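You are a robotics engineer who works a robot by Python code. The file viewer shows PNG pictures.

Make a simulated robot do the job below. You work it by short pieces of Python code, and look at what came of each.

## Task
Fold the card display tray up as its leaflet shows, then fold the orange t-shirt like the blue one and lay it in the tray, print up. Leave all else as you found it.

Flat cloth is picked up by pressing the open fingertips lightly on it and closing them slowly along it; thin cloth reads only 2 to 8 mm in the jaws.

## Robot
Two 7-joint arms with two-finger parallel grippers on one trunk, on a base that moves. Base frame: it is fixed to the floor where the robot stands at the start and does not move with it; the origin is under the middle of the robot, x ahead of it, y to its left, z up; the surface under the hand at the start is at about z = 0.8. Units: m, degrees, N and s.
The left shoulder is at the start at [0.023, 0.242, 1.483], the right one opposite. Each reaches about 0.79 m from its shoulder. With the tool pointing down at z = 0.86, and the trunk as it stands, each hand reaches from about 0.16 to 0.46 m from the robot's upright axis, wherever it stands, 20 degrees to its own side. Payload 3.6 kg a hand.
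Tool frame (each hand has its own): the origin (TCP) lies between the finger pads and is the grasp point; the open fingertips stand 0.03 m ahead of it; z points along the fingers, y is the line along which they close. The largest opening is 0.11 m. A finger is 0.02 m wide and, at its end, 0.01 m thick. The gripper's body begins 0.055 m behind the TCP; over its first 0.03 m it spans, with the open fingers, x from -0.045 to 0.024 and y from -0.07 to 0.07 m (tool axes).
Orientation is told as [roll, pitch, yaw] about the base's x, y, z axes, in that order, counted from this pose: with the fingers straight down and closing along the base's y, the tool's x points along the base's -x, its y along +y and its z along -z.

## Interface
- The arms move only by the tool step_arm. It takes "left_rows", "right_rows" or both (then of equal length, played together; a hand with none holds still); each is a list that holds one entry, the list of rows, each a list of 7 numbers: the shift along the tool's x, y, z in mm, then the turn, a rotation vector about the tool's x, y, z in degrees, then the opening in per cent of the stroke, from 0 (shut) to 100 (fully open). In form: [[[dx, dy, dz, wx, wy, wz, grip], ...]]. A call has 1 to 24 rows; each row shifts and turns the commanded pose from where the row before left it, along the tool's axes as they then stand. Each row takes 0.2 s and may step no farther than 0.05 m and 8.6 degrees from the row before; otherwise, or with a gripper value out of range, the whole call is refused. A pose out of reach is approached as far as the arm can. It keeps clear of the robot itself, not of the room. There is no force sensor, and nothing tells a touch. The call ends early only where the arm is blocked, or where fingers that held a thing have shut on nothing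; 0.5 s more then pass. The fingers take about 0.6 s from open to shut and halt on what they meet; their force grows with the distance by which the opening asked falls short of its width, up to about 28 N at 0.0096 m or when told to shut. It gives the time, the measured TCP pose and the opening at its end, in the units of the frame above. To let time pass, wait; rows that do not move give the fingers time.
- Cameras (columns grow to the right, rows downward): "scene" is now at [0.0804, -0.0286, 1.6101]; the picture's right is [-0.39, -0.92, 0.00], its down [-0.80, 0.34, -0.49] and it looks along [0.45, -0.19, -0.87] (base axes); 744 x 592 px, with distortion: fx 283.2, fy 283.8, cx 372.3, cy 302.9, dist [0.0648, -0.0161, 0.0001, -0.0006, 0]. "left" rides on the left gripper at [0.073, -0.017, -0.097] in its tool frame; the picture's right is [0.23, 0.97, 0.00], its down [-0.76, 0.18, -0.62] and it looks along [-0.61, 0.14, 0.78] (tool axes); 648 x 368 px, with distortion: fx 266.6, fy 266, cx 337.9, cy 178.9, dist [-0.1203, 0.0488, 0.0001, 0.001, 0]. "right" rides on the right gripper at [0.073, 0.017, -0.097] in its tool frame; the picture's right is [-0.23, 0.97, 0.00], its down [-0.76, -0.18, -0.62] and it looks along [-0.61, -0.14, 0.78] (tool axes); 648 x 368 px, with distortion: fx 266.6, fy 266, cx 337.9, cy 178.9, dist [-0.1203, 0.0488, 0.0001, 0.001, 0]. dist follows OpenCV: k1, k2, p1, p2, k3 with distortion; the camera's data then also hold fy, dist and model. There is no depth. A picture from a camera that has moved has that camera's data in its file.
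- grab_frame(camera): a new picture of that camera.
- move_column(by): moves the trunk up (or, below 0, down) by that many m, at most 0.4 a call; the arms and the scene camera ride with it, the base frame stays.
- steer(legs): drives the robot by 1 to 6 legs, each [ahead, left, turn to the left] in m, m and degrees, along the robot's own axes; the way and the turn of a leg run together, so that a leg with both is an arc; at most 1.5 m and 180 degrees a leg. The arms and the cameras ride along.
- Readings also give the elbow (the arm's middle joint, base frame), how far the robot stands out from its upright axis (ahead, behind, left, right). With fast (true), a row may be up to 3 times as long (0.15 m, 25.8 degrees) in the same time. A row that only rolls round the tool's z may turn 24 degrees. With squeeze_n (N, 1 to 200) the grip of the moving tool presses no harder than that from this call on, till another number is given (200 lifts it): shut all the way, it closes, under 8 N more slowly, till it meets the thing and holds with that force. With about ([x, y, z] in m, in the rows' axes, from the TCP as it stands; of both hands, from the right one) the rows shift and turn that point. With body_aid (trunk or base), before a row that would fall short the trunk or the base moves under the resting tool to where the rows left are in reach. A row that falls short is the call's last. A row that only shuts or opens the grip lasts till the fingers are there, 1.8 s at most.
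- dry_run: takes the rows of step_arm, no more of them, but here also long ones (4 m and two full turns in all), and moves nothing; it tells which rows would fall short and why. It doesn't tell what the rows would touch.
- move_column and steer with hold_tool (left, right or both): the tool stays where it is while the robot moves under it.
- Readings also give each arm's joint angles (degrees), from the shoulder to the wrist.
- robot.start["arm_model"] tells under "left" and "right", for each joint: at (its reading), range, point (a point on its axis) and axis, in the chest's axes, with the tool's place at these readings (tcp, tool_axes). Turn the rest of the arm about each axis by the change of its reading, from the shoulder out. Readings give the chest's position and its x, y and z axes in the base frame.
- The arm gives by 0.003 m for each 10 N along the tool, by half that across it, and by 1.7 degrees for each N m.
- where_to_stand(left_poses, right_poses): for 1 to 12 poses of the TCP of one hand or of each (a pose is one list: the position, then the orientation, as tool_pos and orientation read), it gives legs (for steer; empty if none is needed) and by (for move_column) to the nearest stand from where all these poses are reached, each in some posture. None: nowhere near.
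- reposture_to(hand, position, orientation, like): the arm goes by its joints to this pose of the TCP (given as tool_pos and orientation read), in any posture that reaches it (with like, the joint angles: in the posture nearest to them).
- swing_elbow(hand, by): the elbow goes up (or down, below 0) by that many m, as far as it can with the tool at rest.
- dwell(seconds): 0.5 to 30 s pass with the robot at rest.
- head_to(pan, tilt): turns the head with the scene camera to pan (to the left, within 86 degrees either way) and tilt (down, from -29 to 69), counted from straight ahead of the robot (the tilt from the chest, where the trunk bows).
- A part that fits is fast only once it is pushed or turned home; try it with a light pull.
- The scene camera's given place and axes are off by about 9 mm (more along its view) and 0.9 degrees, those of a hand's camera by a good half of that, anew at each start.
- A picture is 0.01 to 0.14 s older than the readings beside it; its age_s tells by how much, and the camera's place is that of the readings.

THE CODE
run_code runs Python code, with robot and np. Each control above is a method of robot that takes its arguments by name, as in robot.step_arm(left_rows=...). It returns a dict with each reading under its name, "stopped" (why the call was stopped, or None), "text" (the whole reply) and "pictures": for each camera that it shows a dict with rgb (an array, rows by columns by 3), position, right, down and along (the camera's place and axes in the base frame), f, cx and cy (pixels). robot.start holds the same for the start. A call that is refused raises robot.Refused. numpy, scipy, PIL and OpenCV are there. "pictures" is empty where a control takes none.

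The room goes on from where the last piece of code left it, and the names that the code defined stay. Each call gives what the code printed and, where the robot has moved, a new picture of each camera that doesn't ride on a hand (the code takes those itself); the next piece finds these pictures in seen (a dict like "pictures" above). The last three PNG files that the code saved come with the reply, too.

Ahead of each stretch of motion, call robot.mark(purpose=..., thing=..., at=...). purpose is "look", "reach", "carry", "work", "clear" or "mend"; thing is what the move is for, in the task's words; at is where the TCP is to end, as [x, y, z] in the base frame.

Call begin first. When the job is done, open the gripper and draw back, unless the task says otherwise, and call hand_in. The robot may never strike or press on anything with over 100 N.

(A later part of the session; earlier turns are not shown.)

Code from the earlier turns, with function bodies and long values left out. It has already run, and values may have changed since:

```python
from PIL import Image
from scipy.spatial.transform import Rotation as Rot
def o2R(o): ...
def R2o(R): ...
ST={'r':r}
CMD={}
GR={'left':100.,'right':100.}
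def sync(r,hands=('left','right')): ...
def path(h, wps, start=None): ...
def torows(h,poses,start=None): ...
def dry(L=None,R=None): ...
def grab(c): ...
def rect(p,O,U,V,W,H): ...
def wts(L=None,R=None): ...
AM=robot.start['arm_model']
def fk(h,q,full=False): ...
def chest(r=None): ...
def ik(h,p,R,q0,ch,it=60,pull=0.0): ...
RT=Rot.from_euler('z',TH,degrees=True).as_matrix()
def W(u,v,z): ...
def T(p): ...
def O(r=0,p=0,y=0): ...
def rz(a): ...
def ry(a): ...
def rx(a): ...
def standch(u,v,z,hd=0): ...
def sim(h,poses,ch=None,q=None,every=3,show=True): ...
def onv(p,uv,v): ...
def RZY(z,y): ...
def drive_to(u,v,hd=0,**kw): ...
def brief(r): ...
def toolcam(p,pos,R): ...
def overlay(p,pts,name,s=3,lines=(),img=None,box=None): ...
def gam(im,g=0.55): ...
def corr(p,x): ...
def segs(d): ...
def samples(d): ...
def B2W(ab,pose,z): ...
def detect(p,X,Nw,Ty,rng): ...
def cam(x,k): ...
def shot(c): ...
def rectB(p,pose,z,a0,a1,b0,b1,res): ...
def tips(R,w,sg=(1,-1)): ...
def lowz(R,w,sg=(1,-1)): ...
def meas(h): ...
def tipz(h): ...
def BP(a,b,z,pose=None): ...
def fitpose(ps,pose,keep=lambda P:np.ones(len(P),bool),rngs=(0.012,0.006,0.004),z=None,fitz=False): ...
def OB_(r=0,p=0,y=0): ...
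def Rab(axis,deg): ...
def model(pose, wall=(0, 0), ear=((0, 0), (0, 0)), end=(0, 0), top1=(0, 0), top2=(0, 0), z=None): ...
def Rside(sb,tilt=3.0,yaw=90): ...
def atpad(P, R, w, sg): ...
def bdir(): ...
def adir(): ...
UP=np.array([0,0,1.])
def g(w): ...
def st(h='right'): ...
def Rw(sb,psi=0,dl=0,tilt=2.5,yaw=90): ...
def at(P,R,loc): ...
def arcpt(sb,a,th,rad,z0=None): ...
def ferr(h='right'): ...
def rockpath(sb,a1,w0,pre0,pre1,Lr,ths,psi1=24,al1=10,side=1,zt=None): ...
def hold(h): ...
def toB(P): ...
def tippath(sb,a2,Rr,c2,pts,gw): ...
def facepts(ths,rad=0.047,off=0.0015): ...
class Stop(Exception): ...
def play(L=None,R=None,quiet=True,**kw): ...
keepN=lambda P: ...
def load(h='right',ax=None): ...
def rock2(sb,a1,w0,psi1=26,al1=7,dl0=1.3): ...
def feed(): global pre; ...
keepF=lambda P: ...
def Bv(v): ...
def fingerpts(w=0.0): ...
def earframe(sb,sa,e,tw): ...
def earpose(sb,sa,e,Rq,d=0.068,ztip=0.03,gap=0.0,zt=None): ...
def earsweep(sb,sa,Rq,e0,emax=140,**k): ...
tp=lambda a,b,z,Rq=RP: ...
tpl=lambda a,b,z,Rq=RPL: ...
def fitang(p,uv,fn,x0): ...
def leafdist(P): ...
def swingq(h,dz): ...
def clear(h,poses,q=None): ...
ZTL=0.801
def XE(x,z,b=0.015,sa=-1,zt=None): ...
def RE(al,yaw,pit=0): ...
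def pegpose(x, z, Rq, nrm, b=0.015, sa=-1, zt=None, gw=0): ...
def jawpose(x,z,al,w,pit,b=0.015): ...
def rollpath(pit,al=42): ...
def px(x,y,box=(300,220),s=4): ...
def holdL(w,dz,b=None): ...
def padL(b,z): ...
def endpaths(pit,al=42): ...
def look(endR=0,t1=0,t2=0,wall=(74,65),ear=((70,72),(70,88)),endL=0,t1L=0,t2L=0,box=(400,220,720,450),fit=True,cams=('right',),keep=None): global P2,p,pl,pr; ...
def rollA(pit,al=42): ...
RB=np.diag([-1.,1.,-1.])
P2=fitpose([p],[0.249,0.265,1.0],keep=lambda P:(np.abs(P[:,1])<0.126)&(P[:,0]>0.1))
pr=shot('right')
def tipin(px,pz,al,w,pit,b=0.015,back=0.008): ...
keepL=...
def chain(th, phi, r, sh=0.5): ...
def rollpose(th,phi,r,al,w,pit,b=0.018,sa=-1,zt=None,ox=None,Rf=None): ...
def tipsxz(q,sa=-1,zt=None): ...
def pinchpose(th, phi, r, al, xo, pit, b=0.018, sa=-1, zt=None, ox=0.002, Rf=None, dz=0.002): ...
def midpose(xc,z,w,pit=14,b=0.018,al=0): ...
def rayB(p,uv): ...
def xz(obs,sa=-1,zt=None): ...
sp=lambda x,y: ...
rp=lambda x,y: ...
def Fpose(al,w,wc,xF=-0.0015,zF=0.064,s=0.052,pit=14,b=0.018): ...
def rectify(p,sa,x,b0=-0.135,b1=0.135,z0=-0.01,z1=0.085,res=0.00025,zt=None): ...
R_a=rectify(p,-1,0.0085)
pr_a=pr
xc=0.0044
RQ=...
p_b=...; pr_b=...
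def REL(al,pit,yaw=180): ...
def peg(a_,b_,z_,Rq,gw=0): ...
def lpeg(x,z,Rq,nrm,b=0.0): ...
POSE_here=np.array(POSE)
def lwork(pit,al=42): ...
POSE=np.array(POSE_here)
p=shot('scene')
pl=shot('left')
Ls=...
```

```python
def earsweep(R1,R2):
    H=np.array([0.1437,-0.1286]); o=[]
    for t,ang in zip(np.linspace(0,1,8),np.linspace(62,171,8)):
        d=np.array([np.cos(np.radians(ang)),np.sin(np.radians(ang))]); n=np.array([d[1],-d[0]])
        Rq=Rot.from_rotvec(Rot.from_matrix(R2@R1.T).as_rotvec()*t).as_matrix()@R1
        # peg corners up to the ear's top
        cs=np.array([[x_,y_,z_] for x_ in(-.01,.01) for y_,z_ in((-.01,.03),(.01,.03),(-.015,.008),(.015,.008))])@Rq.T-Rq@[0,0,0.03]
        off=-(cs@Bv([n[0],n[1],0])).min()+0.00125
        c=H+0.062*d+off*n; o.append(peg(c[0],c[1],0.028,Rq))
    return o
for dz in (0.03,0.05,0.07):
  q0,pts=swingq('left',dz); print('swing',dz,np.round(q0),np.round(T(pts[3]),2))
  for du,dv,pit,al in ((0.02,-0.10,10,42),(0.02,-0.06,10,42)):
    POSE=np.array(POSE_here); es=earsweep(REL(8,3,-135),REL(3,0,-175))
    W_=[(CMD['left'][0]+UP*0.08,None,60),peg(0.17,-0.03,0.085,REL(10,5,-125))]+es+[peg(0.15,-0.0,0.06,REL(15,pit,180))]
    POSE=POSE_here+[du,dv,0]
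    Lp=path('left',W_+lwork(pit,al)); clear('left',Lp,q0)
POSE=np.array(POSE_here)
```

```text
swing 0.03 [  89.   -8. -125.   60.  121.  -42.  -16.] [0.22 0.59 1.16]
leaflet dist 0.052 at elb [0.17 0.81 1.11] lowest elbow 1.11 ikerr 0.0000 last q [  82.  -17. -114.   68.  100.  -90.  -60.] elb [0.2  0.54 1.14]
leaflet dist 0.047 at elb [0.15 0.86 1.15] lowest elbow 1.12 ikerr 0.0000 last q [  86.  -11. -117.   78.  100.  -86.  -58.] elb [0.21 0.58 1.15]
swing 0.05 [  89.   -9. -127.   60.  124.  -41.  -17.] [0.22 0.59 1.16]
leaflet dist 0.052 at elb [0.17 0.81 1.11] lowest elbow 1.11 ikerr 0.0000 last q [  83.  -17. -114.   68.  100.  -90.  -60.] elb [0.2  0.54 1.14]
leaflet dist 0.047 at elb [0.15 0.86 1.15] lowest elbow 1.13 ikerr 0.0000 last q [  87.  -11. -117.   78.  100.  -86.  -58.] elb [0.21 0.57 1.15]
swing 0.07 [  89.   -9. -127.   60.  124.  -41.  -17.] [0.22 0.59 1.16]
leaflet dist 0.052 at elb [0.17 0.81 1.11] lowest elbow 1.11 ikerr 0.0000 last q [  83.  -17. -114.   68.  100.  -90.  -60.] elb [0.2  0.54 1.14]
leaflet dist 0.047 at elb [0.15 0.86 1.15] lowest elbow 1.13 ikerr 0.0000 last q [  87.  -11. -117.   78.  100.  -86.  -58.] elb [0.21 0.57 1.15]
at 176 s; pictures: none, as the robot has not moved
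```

```python
c0,CR0=chest(); print(T(c0),np.round(R2o(RT.T@CR0@RB),1))
print(np.round(T(robot.start['chest position']),3))
def clear2(h,poses,ch,q=None):
    q=np.array(ST['r'][h+'_joint angles'] if q is None else q); m=9; em=0; wst=None
    for p_,R_,gg in poses:
        q,e,pts=ik(h,p_,R_,q,ch); pp=np.vstack([np.linspace(pts[1],pts[3],8),np.linspace(pts[3],pts[5],12),np.linspace(pts[5],p_,6)]); em=max(em,e)
        dd=min(leafdist(x_) for x_ in pp)
        if dd<m: m=dd; wst=np.round(T(pts[3]),2)
    print('  leaflet dist %.3f at elb'%m,wst,'ikerr %.4f last q'%em,np.round(q)); return q
for dz in (0.08,0.12,0.16):
  ch=(c0+UP*dz+RT@[-0.02*dz/0.16,0,0],RT@ry(-3*dz/0.16)@RT.T@CR0)
  for du,dv in ((0,0),(0,-0.05),(0,-0.09)):
    POSE=np.array(POSE_here); es=earsweep(REL(8,3,-135),REL(3,0,-175))
    W_=[(CMD['left'][0]+UP*0.08,None,60),peg(0.17,-0.03,0.085,REL(10,5,-125))]+es+[peg(0.15,-0.0,0.06,REL(15,10,180))]
    POSE=POSE_here+[du,dv,0]
    Lp=path('left',W_+lwork(10,42)); print(dz,dv,end=''); clear2('left',Lp,ch)
POSE=np.array(POSE_here)
```

```text
[-0.10373979  0.41953945  1.2222    ] [-0.   6.7 -0.5]
[-0.158  0.448  1.482]
0.08 0  leaflet dist 0.053 at elb [0.13 0.86 1.21] ikerr 0.0000 last q [  68.    1. -112.   80.   81.  -89.  -60.]
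0.08 -0.05  leaflet dist 0.070 at elb [0.13 0.85 1.18] ikerr 0.0000 last q [  69.   -9. -113.   69.   85.  -87.  -62.]
0.08 -0.09  leaflet dist 0.079 at elb [0.13 0.83 1.16] ikerr 0.0000 last q [  65.  -17. -111.   58.   85.  -88.  -66.]
0.12 0  leaflet dist 0.063 at elb [0.13 0.84 1.22] ikerr 0.0000 last q [  62.   -1. -110.   71.   75.  -84.  -66.]
0.12 -0.05  leaflet dist 0.085 at elb [0.13 0.82 1.2 ] ikerr 0.0000 last q [  61.  -11. -111.   59.   78.  -83.  -69.]
0.12 -0.09  leaflet dist 0.099 at elb [0.13 0.8  1.18] ikerr 0.0000 last q [  57.  -20. -108.   45.   77.  -83.  -75.]
0.16 0  leaflet dist 0.076 at elb [0.13 0.81 1.24] ikerr 0.0338 last q [  54.   -4. -108.   59.   69.  -79.  -74.]
0.16 -0.05  leaflet dist 0.103 at elb [0.13 0.79 1.22] ikerr 0.0338 last q [  51.  -15. -106.   44.   70.  -78.  -79.]
0.16 -0.09  leaflet dist 0.121 at elb [0.13 0.78 1.2 ] ikerr 0.0593 last q [ 45. -23. -90.  22.  56. -75. -91.]
at 176 s; pictures: none, as the robot has not moved
```

```python
robot.mark(purpose='clear',thing='card display tray (left hand lets go)',at=[float(x) for x in CMD['left'][0]+UP*0.12])
gl,gr=GR['left'],GR['right']
r=robot.move_column(by=0.12,hold_tool='right'); sync(r); brief(r)
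print(tipsxz((meas('right')[0],meas('right')[1],g(meas('right')[2]))))
look(90,90,90,wall=(86,86),ear=((90,68),(90,84)),fit=True,cams=('left',),box=(290,235,640,440),keep=keepL)
overlay(p,[],'s2.png',8,img=gam(p['rgb'],0.55),box=(430,255,590,410))
```

```text
stopped: None t 177.6 chest [-0.12   0.419  1.293]
  left [0.338  0.3016 0.9005] [  1.2 -22.2 -88.1] w 0.0854 err mm [0. 0. 0.] deg 0.0 elb [0.19 0.6  1.2 ] q [  79   -6 -112   55  113  -52  -16]
  right [0.2574 0.1195 0.8425] [ 1.000e-01  1.390e+01 -1.794e+02] w 0.0224 err mm [0. 0. 0.] deg 0.0 elb [-0.06  0.2   0.98] q [  6  -6  15 104 141 112 -54]
[ 0.0176  0.0143 -0.0048  0.0143]
pose [0.2445 0.2602 0.4985 0.8007] n 26 med 0.21
at 178 s; pictures: scene, s.png, l.png, s2.png
```

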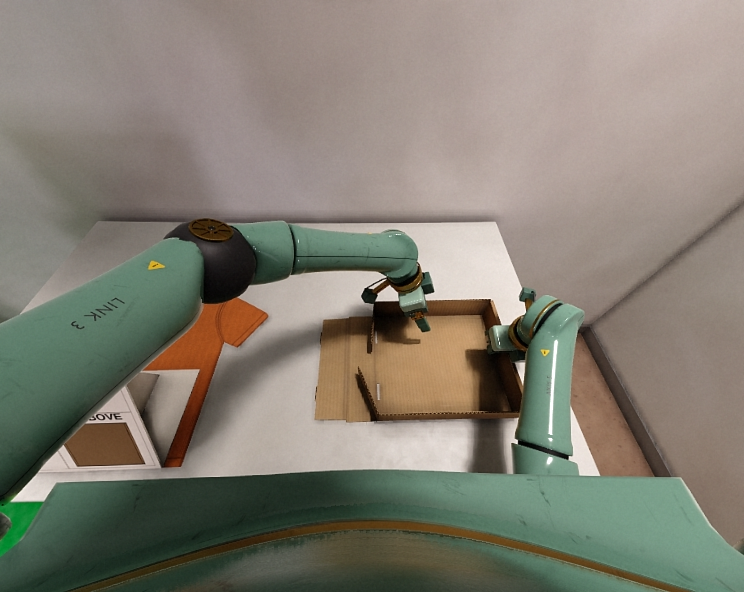

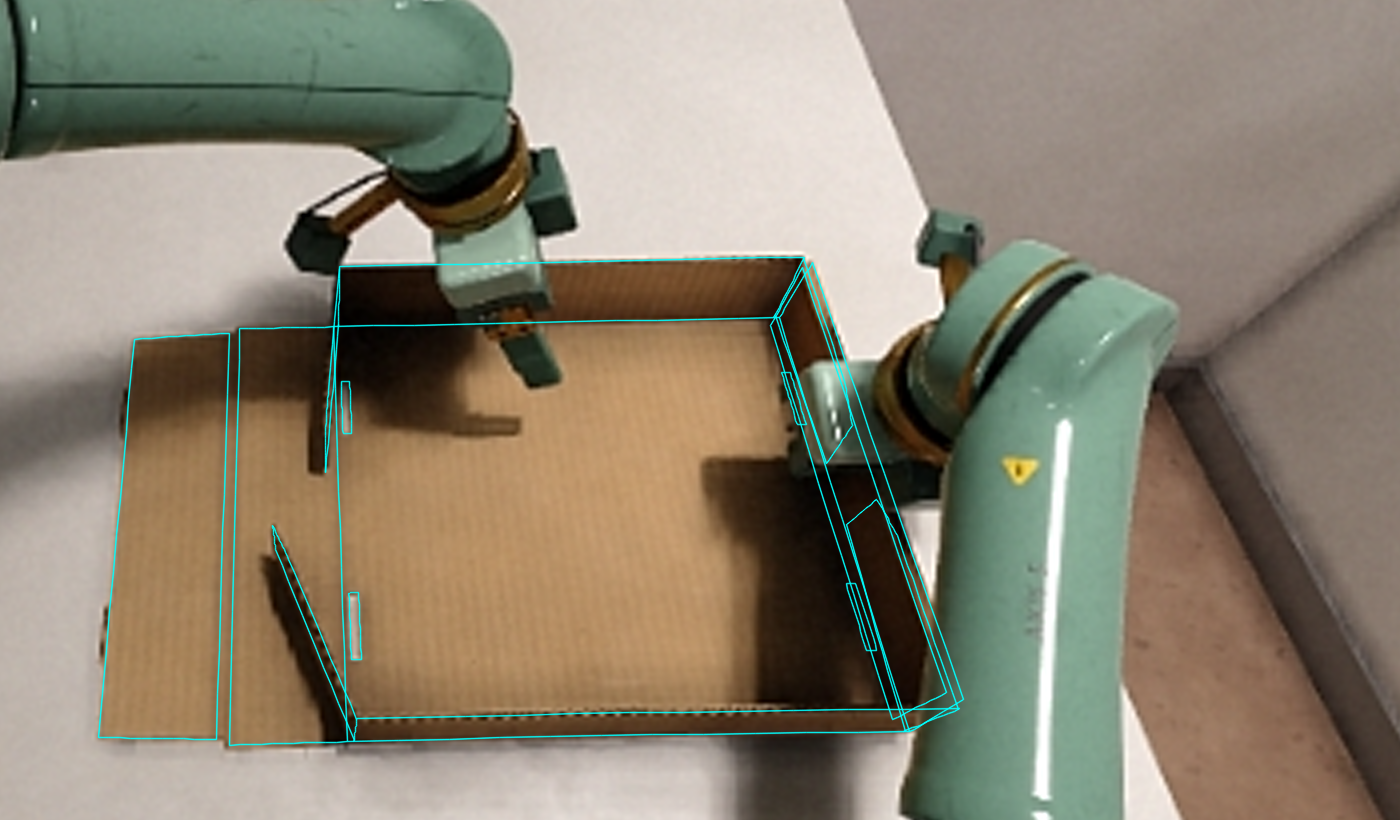

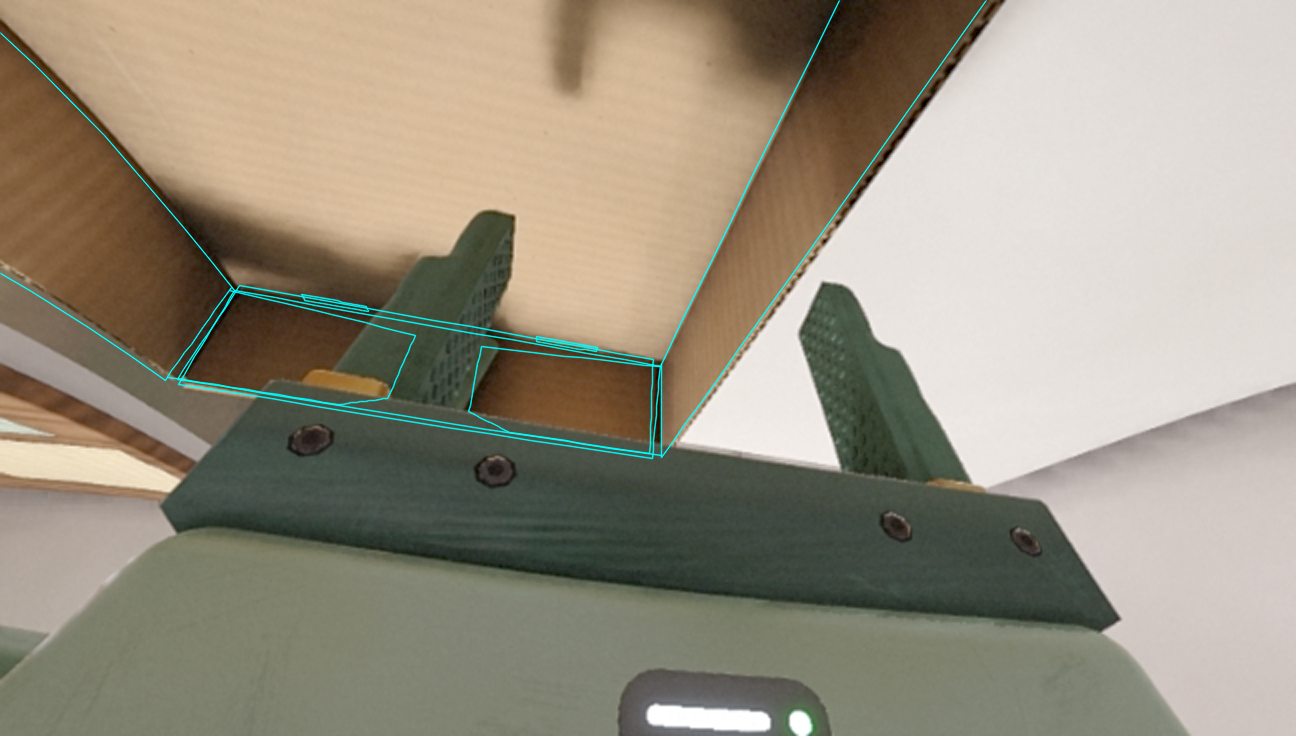

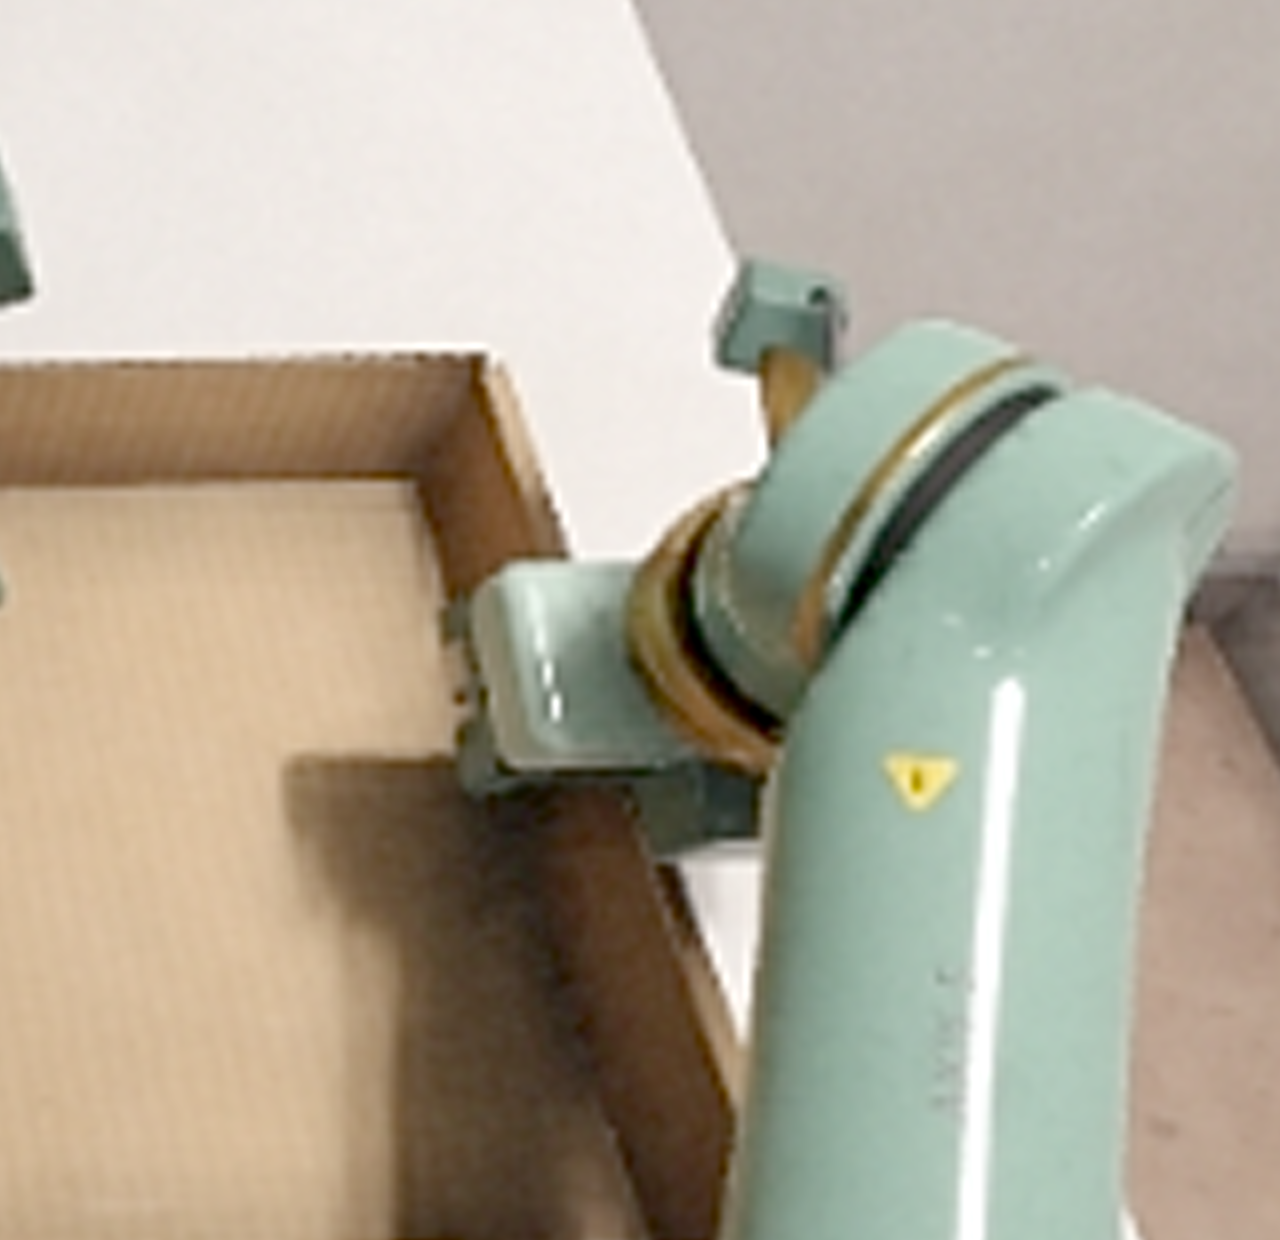

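```python
print(r['text'][:900])
POSE=np.array(P2); POSE_here=np.array(POSE)
for du,dv,al in ((0,-0.09,42),(0.0,-0.105,42),(0.0,-0.105,36),(0.04,-0.105,38)):
    POSE=np.array(POSE_here); es=earsweep(REL(8,3,-135),REL(3,0,-175))
    W_=[(CMD['left'][0]+UP*0.015,None,60),peg(0.17,-0.03,0.085,REL(10,5,-125))]+es+[peg(0.15,-0.0,0.06,REL(15,10,180))]
    POSE=POSE_here+[du,dv,0]
    Lp=path('left',W_+lwork(10,al)); print(du,dv,al,end=''); clear2('left',Lp,chest())
POSE=np.array(POSE_here)
```

```text
clock: 177.6
left_tool_pos: [0.5131, -0.0839, 0.9005]
left_orientation: [1.2, -22.2, -81.0]
left_width: 0.0854
left_joint angles: [78.7, -6.4, -112.0, 54.7, 112.9, -51.7, -15.6]
left_elbow: [0.3339, 0.1911, 1.2001]
right_tool_pos: [0.4557, -0.2746, 0.8425]
right_orientation: [0.1, 13.9, -172.3]
right_width: 0.0224
right_joint angles: [6.2, -5.9, 15.3, 104.3, 141.2, 111.7, -53.8]
right_elbow: [0.1279, -0.2329, 0.9819]
right hand out of reach, approached as far as the arm can: row 1
trunk travel left (down, up): [-0.406, 0.357]
robot x, y, heading: [0.0217, -0.0277, 6.5]
stands out: [0.54, 0.32, 0.3, 0.36]
chest position: [0.044, -0.0237, 1.2926]
chest axes: [[0.991, 0.1142, -0.07], [-0.1144, 0.9934, 0.0001], [0.0695, 0.0079, 0.9975]]
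head pan, tilt: [0.1, 55.0]
0 -0.09 42  leaflet dist 0.079 at elb [0.13 0.83 1.16] ikerr 0.0000 last q [  66.  -16. -111.   59.   86.  -88.  -66.]
0.0 -0.105 42  leaflet dist 0.083 at elb [0.13 0.82 1.15] ikerr 0.0000 last q [  64.  -19. -109.   54.   85.  -89.  -68.]
0.0 -0.105 36  leaflet dist 0.089 at elb [0.14 0.81 1.16] ikerr 0.0000 last q [  64.  -19. -109.   54.   86.  -89.  -68.]
0.04 -0.105 38  leaflet dist 0.094 at elb [0.16 0.79 1.17] ikerr 0.0000 last q [  62.  -23. -104.   40.   83.  -86.  -80.]
at 178 s; pictures: none, as the robot has not moved
```

```python
es=earsweep(REL(8,3,-135),REL(3,0,-175))
Lp=path('left',[(BP(0.10,0.06,0.915),REL(18,3,-100),45,2),peg(0.175,-0.04,0.085,REL(10,3,-125))+(3,),(es[0][0]+UP*0.03+adir()*0.004,es[0][1],0,1),es[0]+(1,)])+es[1:]+[es[-1]]*2
Lp+=path('left',[(es[-1][0]+bdir()*0.012+adir()*0.004+UP*0.02,es[-1][1],0,1),(es[-1][0]+bdir()*0.035+adir()*0.02+UP*0.058,REL(8,2,-178),0,1)],start=es[-1])
Rp=[midpose(0.0055,0.0125,0.016),midpose(0.0044,0.0115,0.008),midpose(0.0042,0.0115,0.0)]
for q in es: print(np.round(toB(q[0]+q[1]@np.array([0,0,0.03])),3),end=' ')
r=dry(Lp,Rp); clear2('left',Lp,chest())
if 'every row' in r['text']:
    robot.mark(purpose='work',thing='near-left ear of the tray (fold in)',at=[float(x) for x in es[-1][0]])
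    try: r=play(Lp,Rp,quiet=False)
    except Stop as e: print('STOP',e)
    st('left');st('right')
    look(90,90,90,wall=(86,86),ear=((90,86),(90,84)),fit=True,cams=('left',),box=(290,235,640,440),keep=keepL)
```

```text
[ 0.186 -0.081  0.829] [ 0.173 -0.072  0.829] [ 0.157 -0.066  0.829] [ 0.14  -0.065  0.829] [ 0.122 -0.068  0.829] [ 0.106 -0.077  0.829] [ 0.093 -0.09   0.829] [ 0.084 -0.107  0.829] every row is in reach
  leaflet dist 0.159 at elb [0.19 0.72 1.2 ] ikerr 0.0000 last q [  82.    5. -113.  103.   88.  -74.  -50.]
stopped: None t 182.3 chest [-0.121  0.419  1.293]
  left [0.1711 0.365  0.9176] [   7.9    1.6 -177.2] w 0.0 err mm [-0.5 -0.4  0.6] deg 0.2 elb [0.21 0.64 1.24] q [  87    2 -119  103   89  -67  -50]
  right [0.2567 0.117  0.8418] [  -0.3   14.4 -179.5] w 0.009 err mm [ 0.3 -0.3  2.1] deg 0.5 elb [-0.06  0.2   0.98] q [  6  -6  16 104 142 111 -54]
w 0.0 err [-0.5 -0.4  0.6] tip [np.float64(0.8876), np.float64(0.8867)] rot [0.2 0.1 0. ] t 182.3
w 0.009 err [ 0.3 -0.3  2.1] tip [np.float64(0.8102), np.float64(0.8103)] rot [ 0.3 -0.4  0.1] t 182.3
pose [0.2432 0.2596 0.6359 0.8007] n 17 med 0.06
at 182 s; pictures: scene, s.png, l.png
```

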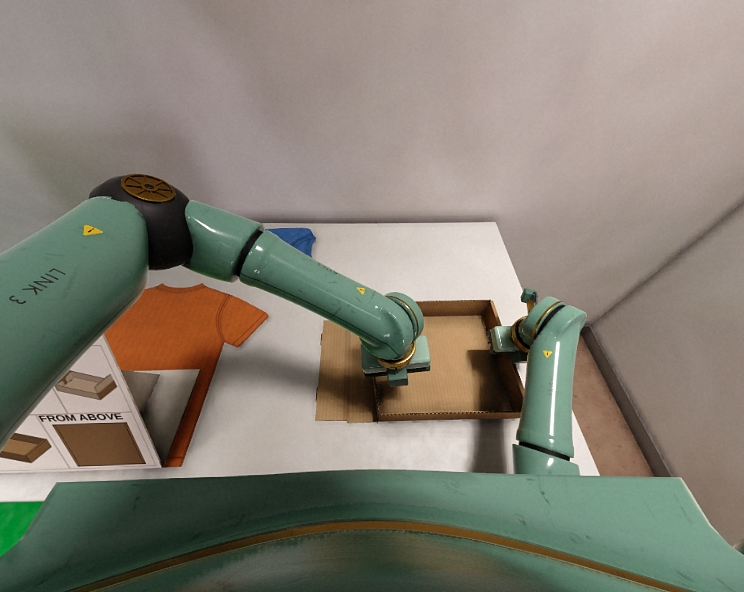

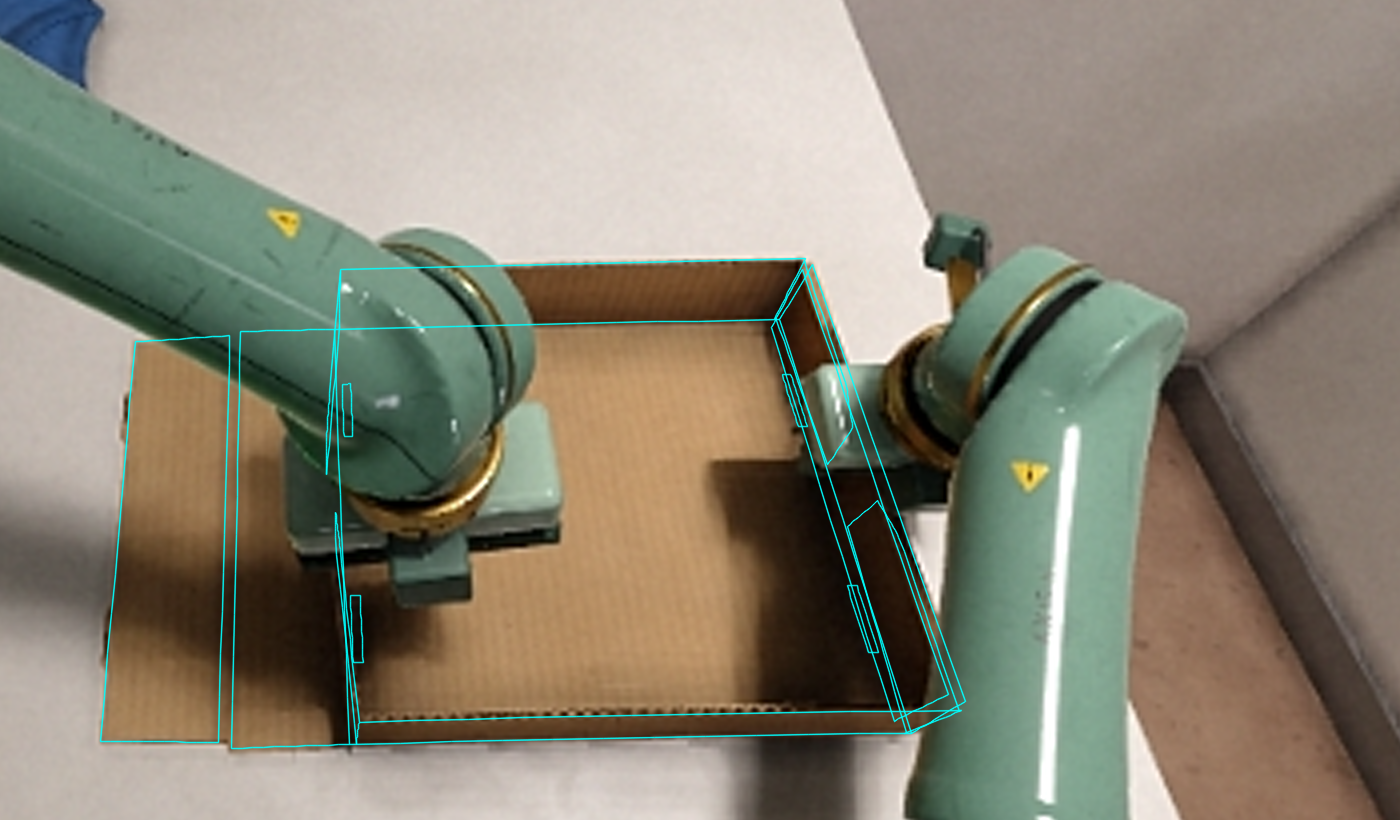

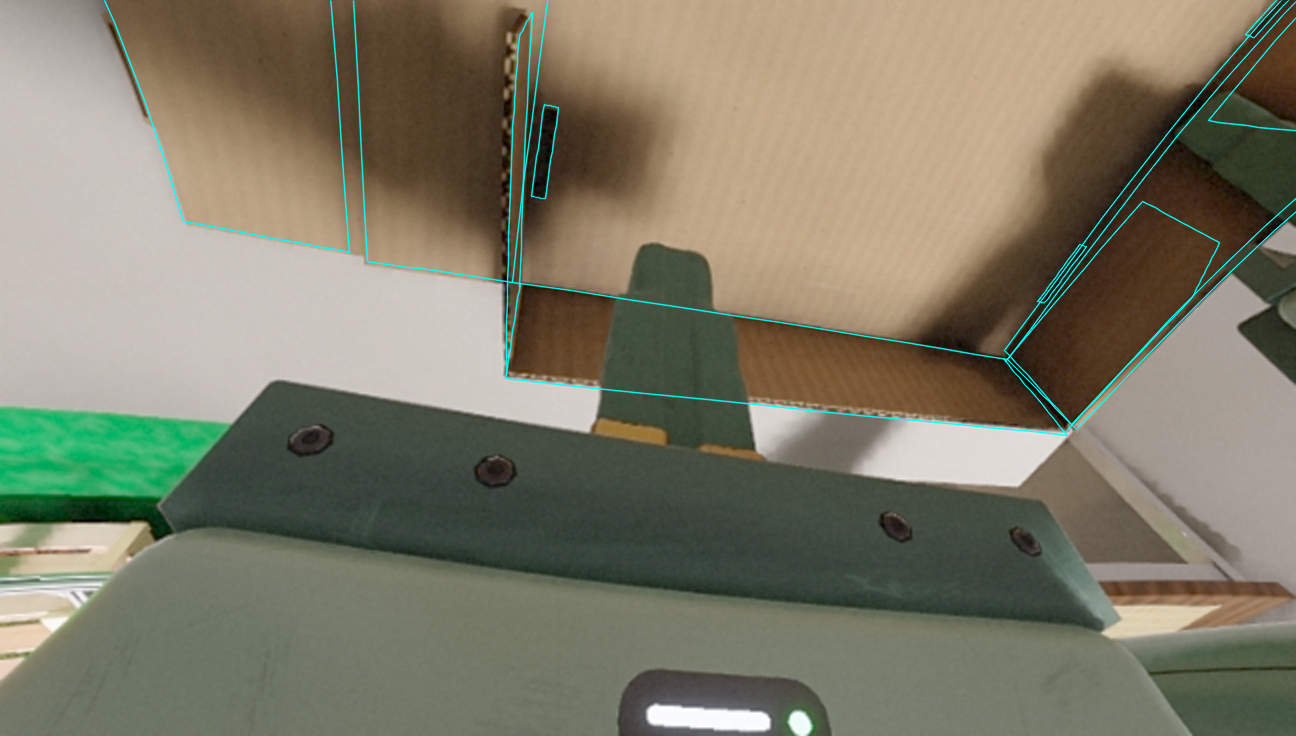

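```python
POSE=np.array(P2); POSE_here=np.array(POSE)
G0=(meas('right')[0].copy(),CMD['right'][1].copy()); E0=XE(-0.00125,0,0); bd0=bdir().copy()
def rgrip(du,dv,tilt,dz=0.0):
    Q=Rot.from_rotvec(bd0*np.radians(tilt)).as_matrix()
    return (E0+Q@(G0[0]-E0)+RT@np.array([du,dv,dz]),Q@G0[1],0)
du,dv=0.03,-0.10
Rp=[rgrip(du*t,dv*t,tl,0.0005) for t,tl in ((0.1,0.5),(0.3,1.5),(0.52,3),(0.74,4.5),(0.92,6),(1,7.3),(1,7.5))]
POSE=POSE_here+[du,dv,0]; pit=10; alL=38; Rq=REL(alL,pit); nn_=(0.7,0.7)
Lp=path('left',[(BP(0.235,-0.03,0.925),REL(17,5),0,2),lpeg(-0.150,0.075,REL(30,8),nn_)+(2,),lpeg(-0.152,0.04,Rq,nn_)+(2,),lpeg(-0.146,0.021,Rq,nn_)+(1,)])
print(len(Lp),[round(lowz(q[1],0.0,(-1,1))+q[0][2],4) for q in Lp[-2:]])
r=dry(Lp,Rp); clear2('left',Lp,chest())
if 'every row' in r['text']:
    robot.mark(purpose='reach',thing='left end flap of the tray',at=[float(x) for x in Lp[-1][0]])
    try: r=play(Lp,Rp,quiet=False)
    except Stop as e: print('STOP',e)
    st('left');st('right')
    def tilted(M,tilt):
        e=XE(-0.00125,0,0); Q=Rot.from_rotvec(bdir()*np.radians(tilt)).as_matrix(); return [e+(np.array(L)-e)@Q.T for L in M.values()]
    Ls=tilted(model(POSE,wall=(87,86),ear=((90,84),(90,84)),end=(90,0),top1=(90,0),top2=(90,0)),7)
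    p=shot('scene'); pl=shot('left'); overlay(p,[],'s.png',2,lines=Ls); overlay(pl,[],'l.png',2,lines=Ls,img=gam(pl['rgb']))
```

```text
7 [np.float64(0.8255), np.float64(0.8065)]
every row is in reach
  leaflet dist 0.085 at elb [0.14 0.81 1.16] ikerr 0.0000 last q [  67.   33. -113.   92.   64.  -20.  -96.]
stopped: None t 185.0 chest [-0.12   0.419  1.293]
  left [0.2641 0.4756 0.8353] [  38.4    7.6 -173.2] w 0.0 err mm [-0.3 -0.3 -0.1] deg 0.3 elb [0.15 0.81 1.16] q [  68   33 -114   93   63  -19  -94]
  right [0.2867 0.0115 0.8436] [ -7.6  13.9 178.7] w 0.009 err mm [-0.1  0.2  0.9] deg 0.1 elb [0.01 0.16 1.  ] q [ 21   0  36  88 146 116 -74]
w 0.0 err [-0.3 -0.3 -0.1] tip [np.float64(0.8107), np.float64(0.8064)] rot [-0.   0.3 -0. ] t 185.0
w 0.009 err [-0.1  0.2  0.9] tip [np.float64(0.8109), np.float64(0.8129)] rot [-0.1 -0.   0. ] t 185.0
at 185 s; pictures: scene, s.png, l.png
```

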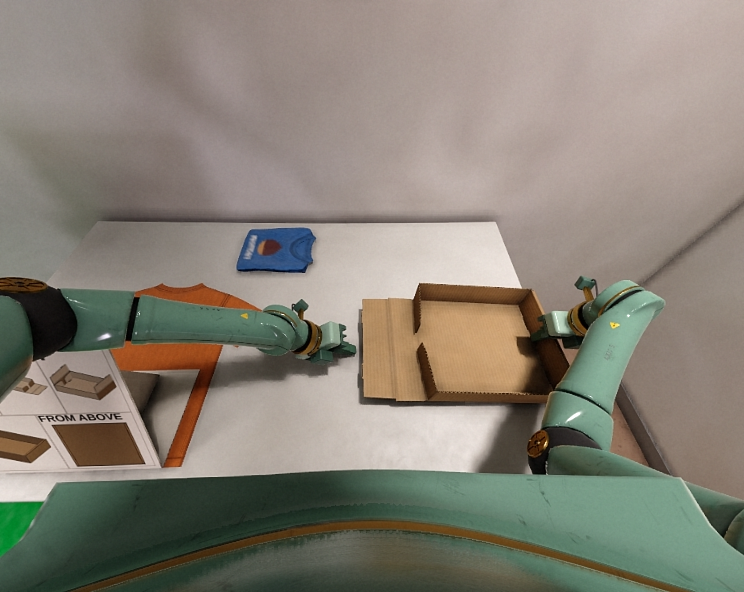

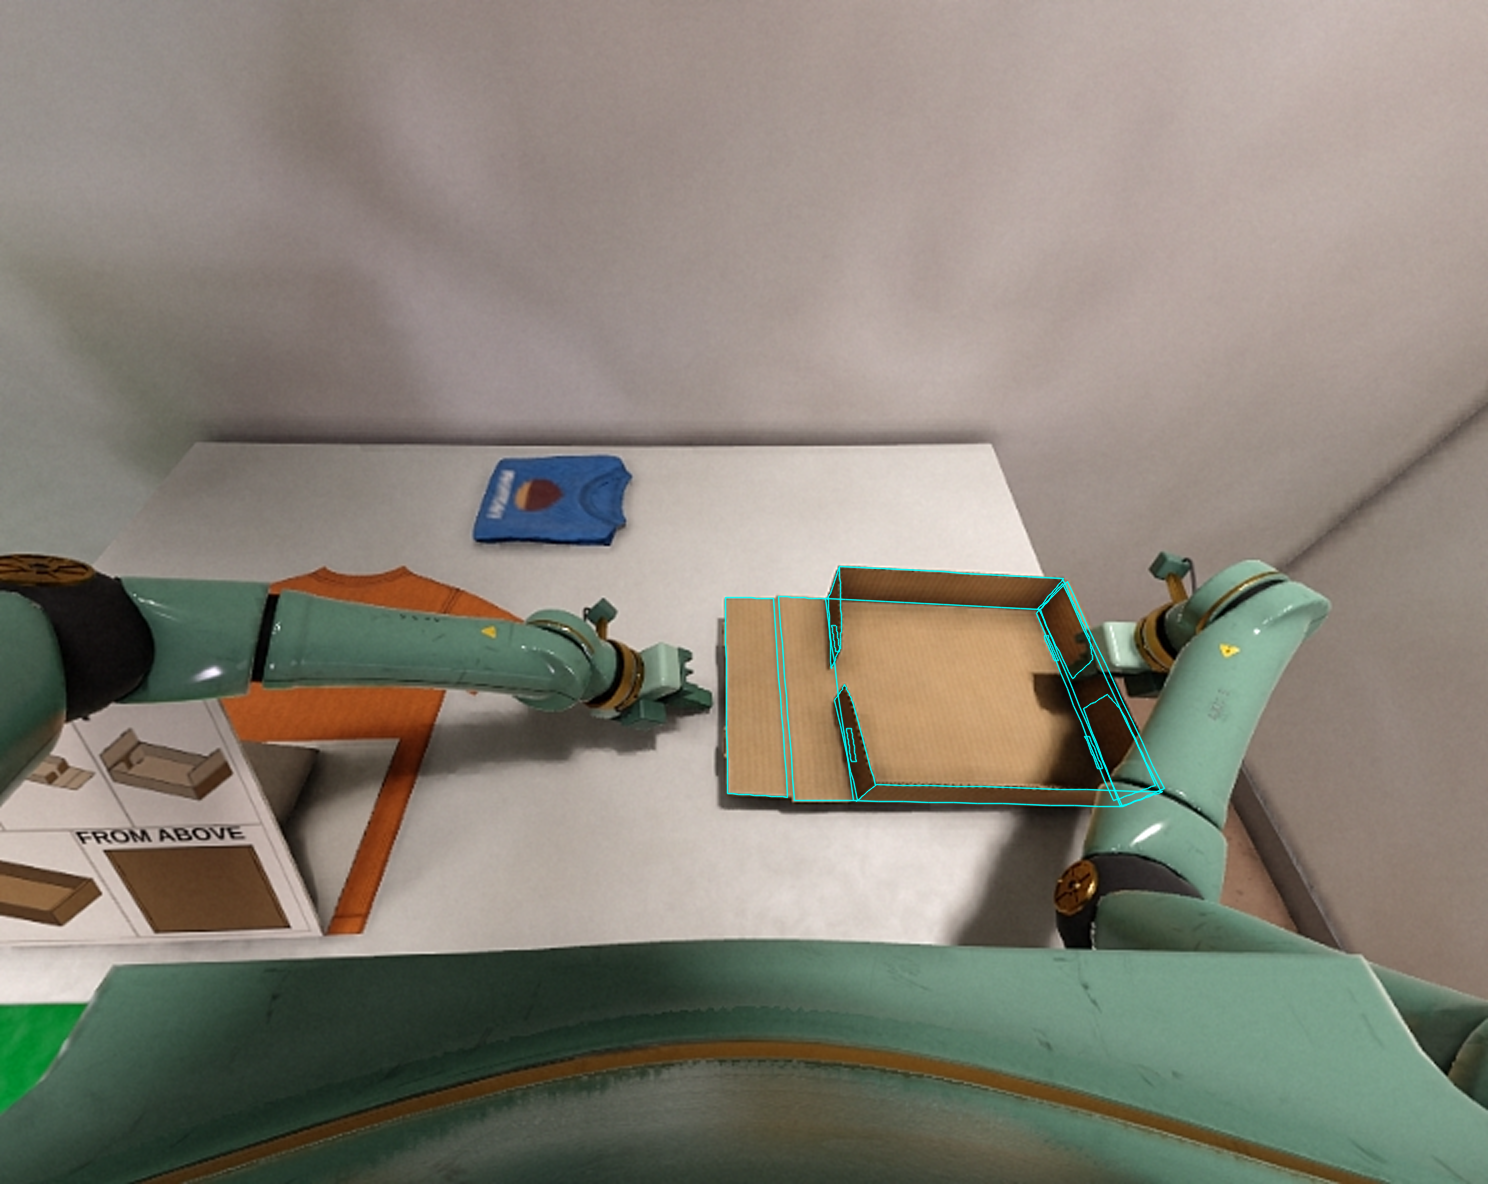

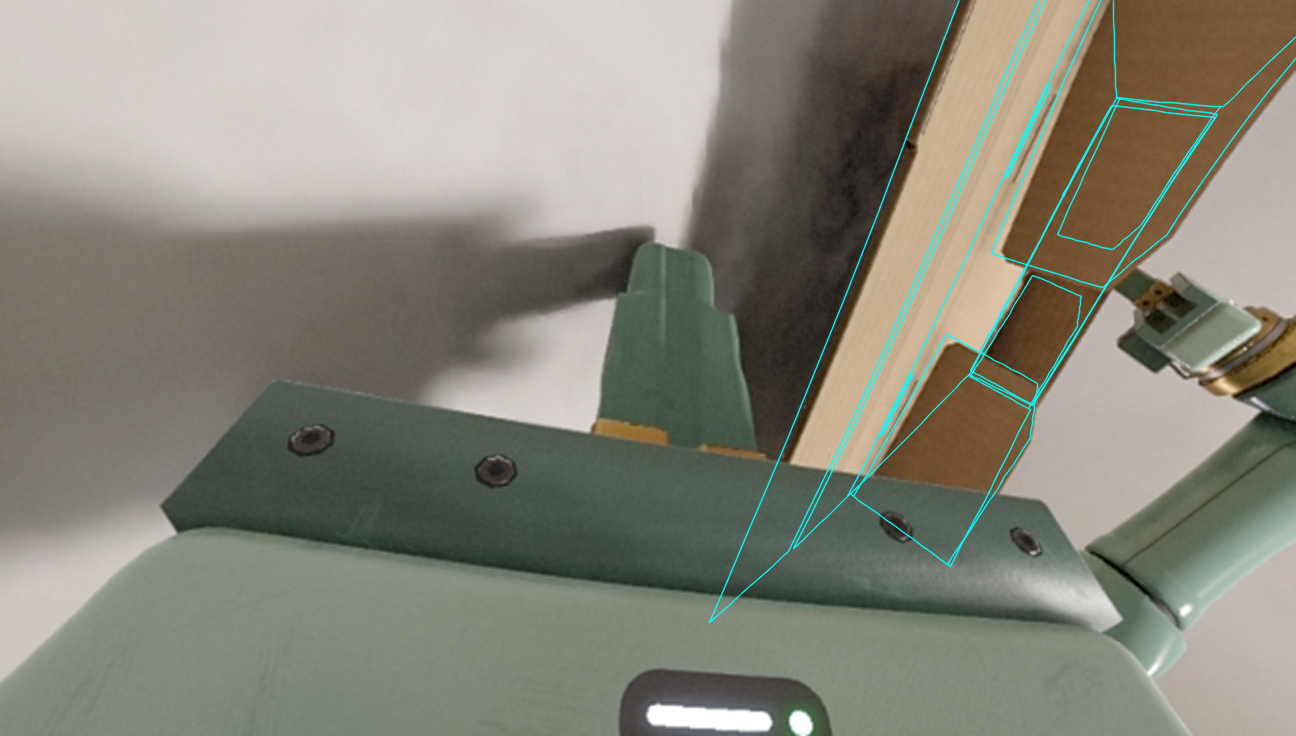

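```python
bL=0.0
def tipinL(px_,pz,al,w,pit=10,b=None,back=0.009):
    Rq=REL(al,pit); return (at(XE(px_,pz,bL if b is None else b,1,ZTL),Rq,[0,w/2+back,0.03]),Rq,g(w))
c=toB(CMD['left'][0]+CMD['left'][1]@np.array([0,0.009,0.03])); print(0.1472-c[0],c[1],c[2]-ZTL)
arc=lambda t,r_,al,w:tipinL(-r_*np.cos(np.radians(t)),r_*np.sin(np.radians(t)),al,w)
Lp=[tipinL(x_,z_,38,0) for x_,z_ in ((-0.129,0.0185),(-0.113,0.0185),(-0.111,0.020),(-0.109,0.024),(-0.106,0.031))]
Lp+=[arc(24,0.108,38,0),arc(32,0.106,38,0.005),arc(40,0.105,38,0.015),arc(48,0.105,37,0.025),arc(54,0.107,36,0.035)]
Rp=[rgrip(du,dv,t,dz_) for t,dz_ in ((7.5,0.0005),(7.5,0.0005),(6,0.0005),(3.5,0),(1,-0.0005),(-1.2,-0.001))]
r=dry(Lp,Rp); clear2('left',Lp,chest())
if 'every row' in r['text']:
    robot.mark(purpose='work',thing='left end wall of the tray (fold up)',at=[float(x) for x in Lp[-1][0]])
    try: r=play(Lp,Rp,quiet=False)
    except Stop as e: print('STOP',e)
    st('left');st('right')
    look(90,90,90,wall=(87,86),ear=((90,86),(90,86)),endL=54,t1L=3,t2L=3,fit=False,cams=('left',),box=(330,235,680,440))
```

```text
-0.14390000123871144 1.2568290014968447e-18 0.01668785491239022
every row is in reach
  leaflet dist 0.088 at elb [0.15 0.8  1.15] ikerr 0.0000 last q [  70.   27. -106.   99.   63.  -37.  -79.]
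stopped: None t 187.5 chest [-0.12   0.419  1.293]
  left [0.2651 0.4086 0.895 ] [  36.2    8.1 -173.4] w 0.0341 err mm [-0.1  0.2 -0.9] deg 0.2 elb [0.17 0.77 1.17] q [  71   26 -107   99   62  -36  -78]
  right [0.287  0.018  0.8425] [   0.    13.9 -179.4] w 0.009 err mm [0.3 0.1 1.8] deg 1.2 elb [0.   0.18 1.  ] q [ 19  -3  34  91 141 110 -70]
w 0.0341 err [-0.1  0.2 -0.9] tip [np.float64(0.8796), np.float64(0.8556)] rot [0.2 0.  0.1] t 187.5
w 0.009 err [0.3 0.1 1.8] tip [np.float64(0.811), np.float64(0.811)] rot [1.2 0.1 0.1] t 187.5
at 187 s; pictures: scene, s.png, l.png
```

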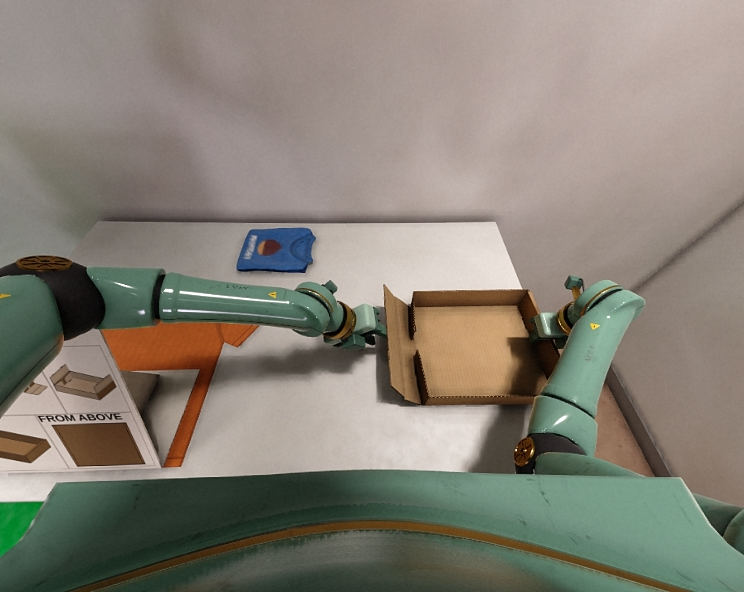

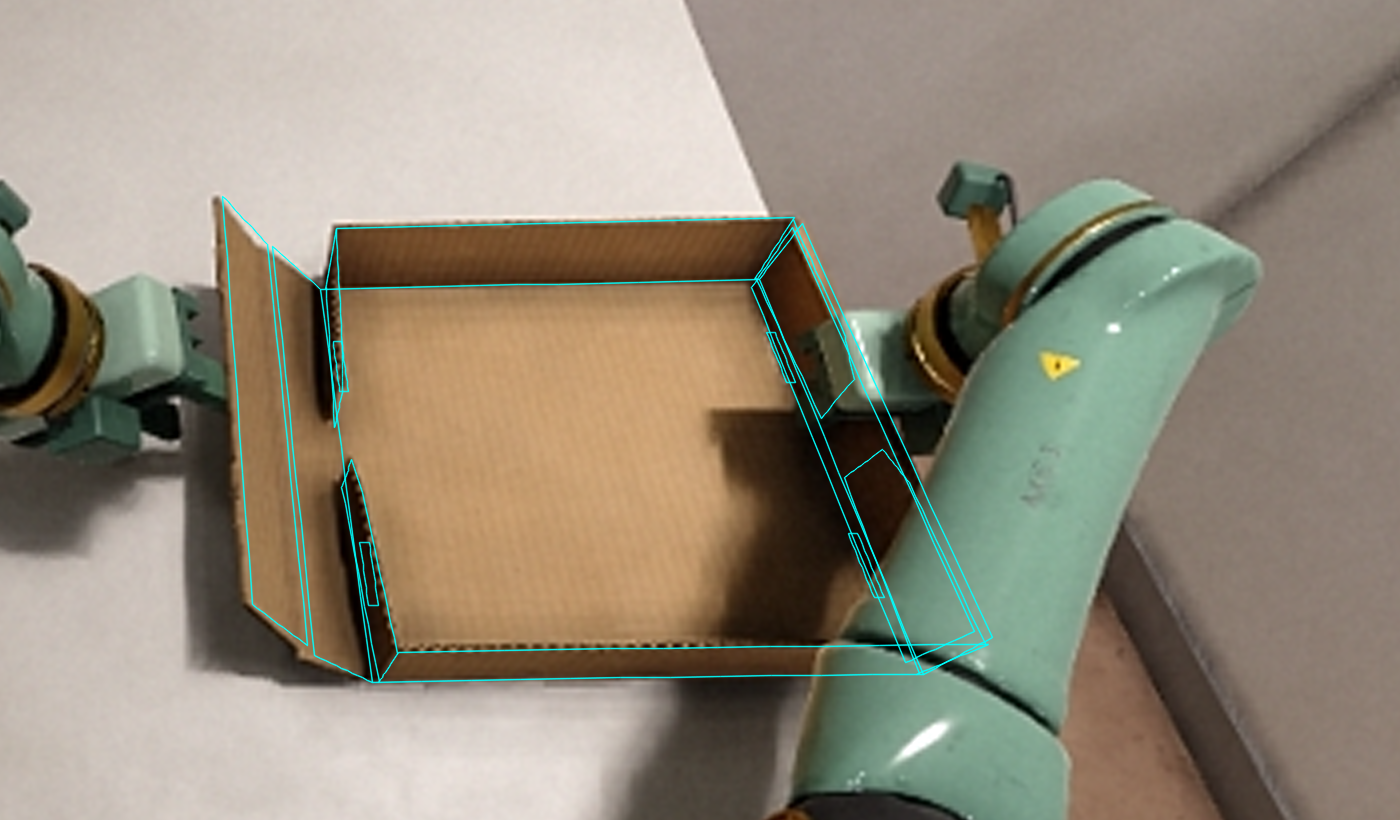

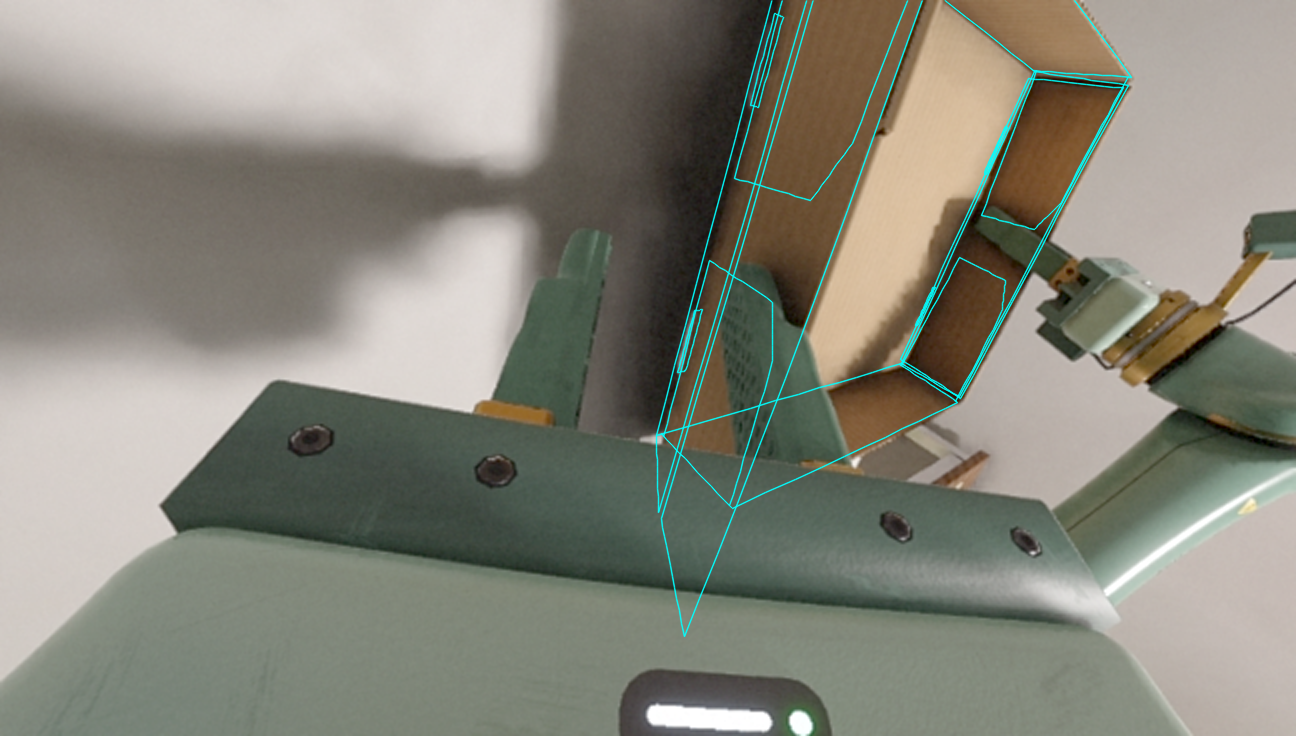

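```python
RfL=lambda al,pit:REL(al,pit)
tab=[(58,-17,36,0.042,0.038),(67,-6,35,0.05,0.040),(75,5,35,0.056,0.042),(82,16,35,0.056,0.043),(85,28,36,0.056,0.043),(85,40,35,0.056,0.043),(84,52,32,0.056,0.043),(83,64,27,0.056,0.043),(83,75,21,0.056,0.043),(83,86,15,0.056,0.043),(83,98,9,0.056,0.043)]
LQ=[rollpose(th,f,r_,a_,w_,10,b=bL,sa=1,zt=ZTL,Rf=RfL) for th,f,a_,w_,r_ in tab]
print(tipsxz((CMD['left'][0],CMD['left'][1],GR['left']),1,ZTL))
for q in LQ: print(tipsxz(q,1,ZTL))
r=dry(LQ,None); clear2('left',LQ,chest())
if 'every row' in r['text']:
    robot.mark(purpose='work',thing='left inner wall of the tray (roll in)',at=[float(x) for x in LQ[-1][0]])
    try: r=play(LQ,hold('right'),quiet=False)
    except Stop as e: print('STOP',e)
    st('left');st('right')
    look(90,90,90,wall=(87,86),ear=((90,90),(90,90)),endL=86,t1L=50,t2L=50,fit=False,cams=('left',),box=(330,235,680,440))
```

```text
[-0.0985  0.0607 -0.0702  0.0813]
[-0.0908  0.0677 -0.0568  0.0924]
[-0.0813  0.0731 -0.0403  0.1018]
[-0.0689  0.0758 -0.023   0.1079]
[-0.0517  0.0777 -0.0058  0.1098]
[-0.0377  0.0744  0.0076  0.1074]
[-0.0292  0.0705  0.0167  0.1026]
[-0.0242  0.0664  0.0233  0.096 ]
[-0.0218  0.0629  0.0281  0.0884]
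[-0.0204  0.0611  0.0318  0.0812]
[-0.0199  0.059   0.0342  0.0735]
[-0.0202  0.056   0.0351  0.0648]
every row is in reach
  leaflet dist 0.118 at elb [0.17 0.77 1.17] ikerr 0.0000 last q [  75.   -6. -109.   74.   84.  -71.  -68.]
stopped: None t 190.1 chest [-0.121  0.419  1.293]
  left [0.2658 0.3017 0.893 ] [   9.7   10.  -177.4] w 0.0567 err mm [-0.5 -2.2  2.4] deg 0.6 elb [0.19 0.59 1.19] q [  77   -7 -112   75   85  -68  -67]
  right [0.2865 0.0177 0.842 ] [   0.7   14.4 -179.1] w 0.009 err mm [-0.2 -0.1  1.3] deg 0.7 elb [0.   0.18 1.  ] q [ 19  -4  34  92 141 109 -70]
w 0.0567 err [-0.5 -2.2  2.4] tip [np.float64(0.8668), np.float64(0.8563)] rot [-0.5 -0.1  0.3] t 190.1
w 0.009 err [-0.2 -0.1  1.3] tip [np.float64(0.8105), np.float64(0.8103)] rot [ 0.5 -0.4  0.2] t 190.1
at 190 s; pictures: scene, s.png, l.png
```

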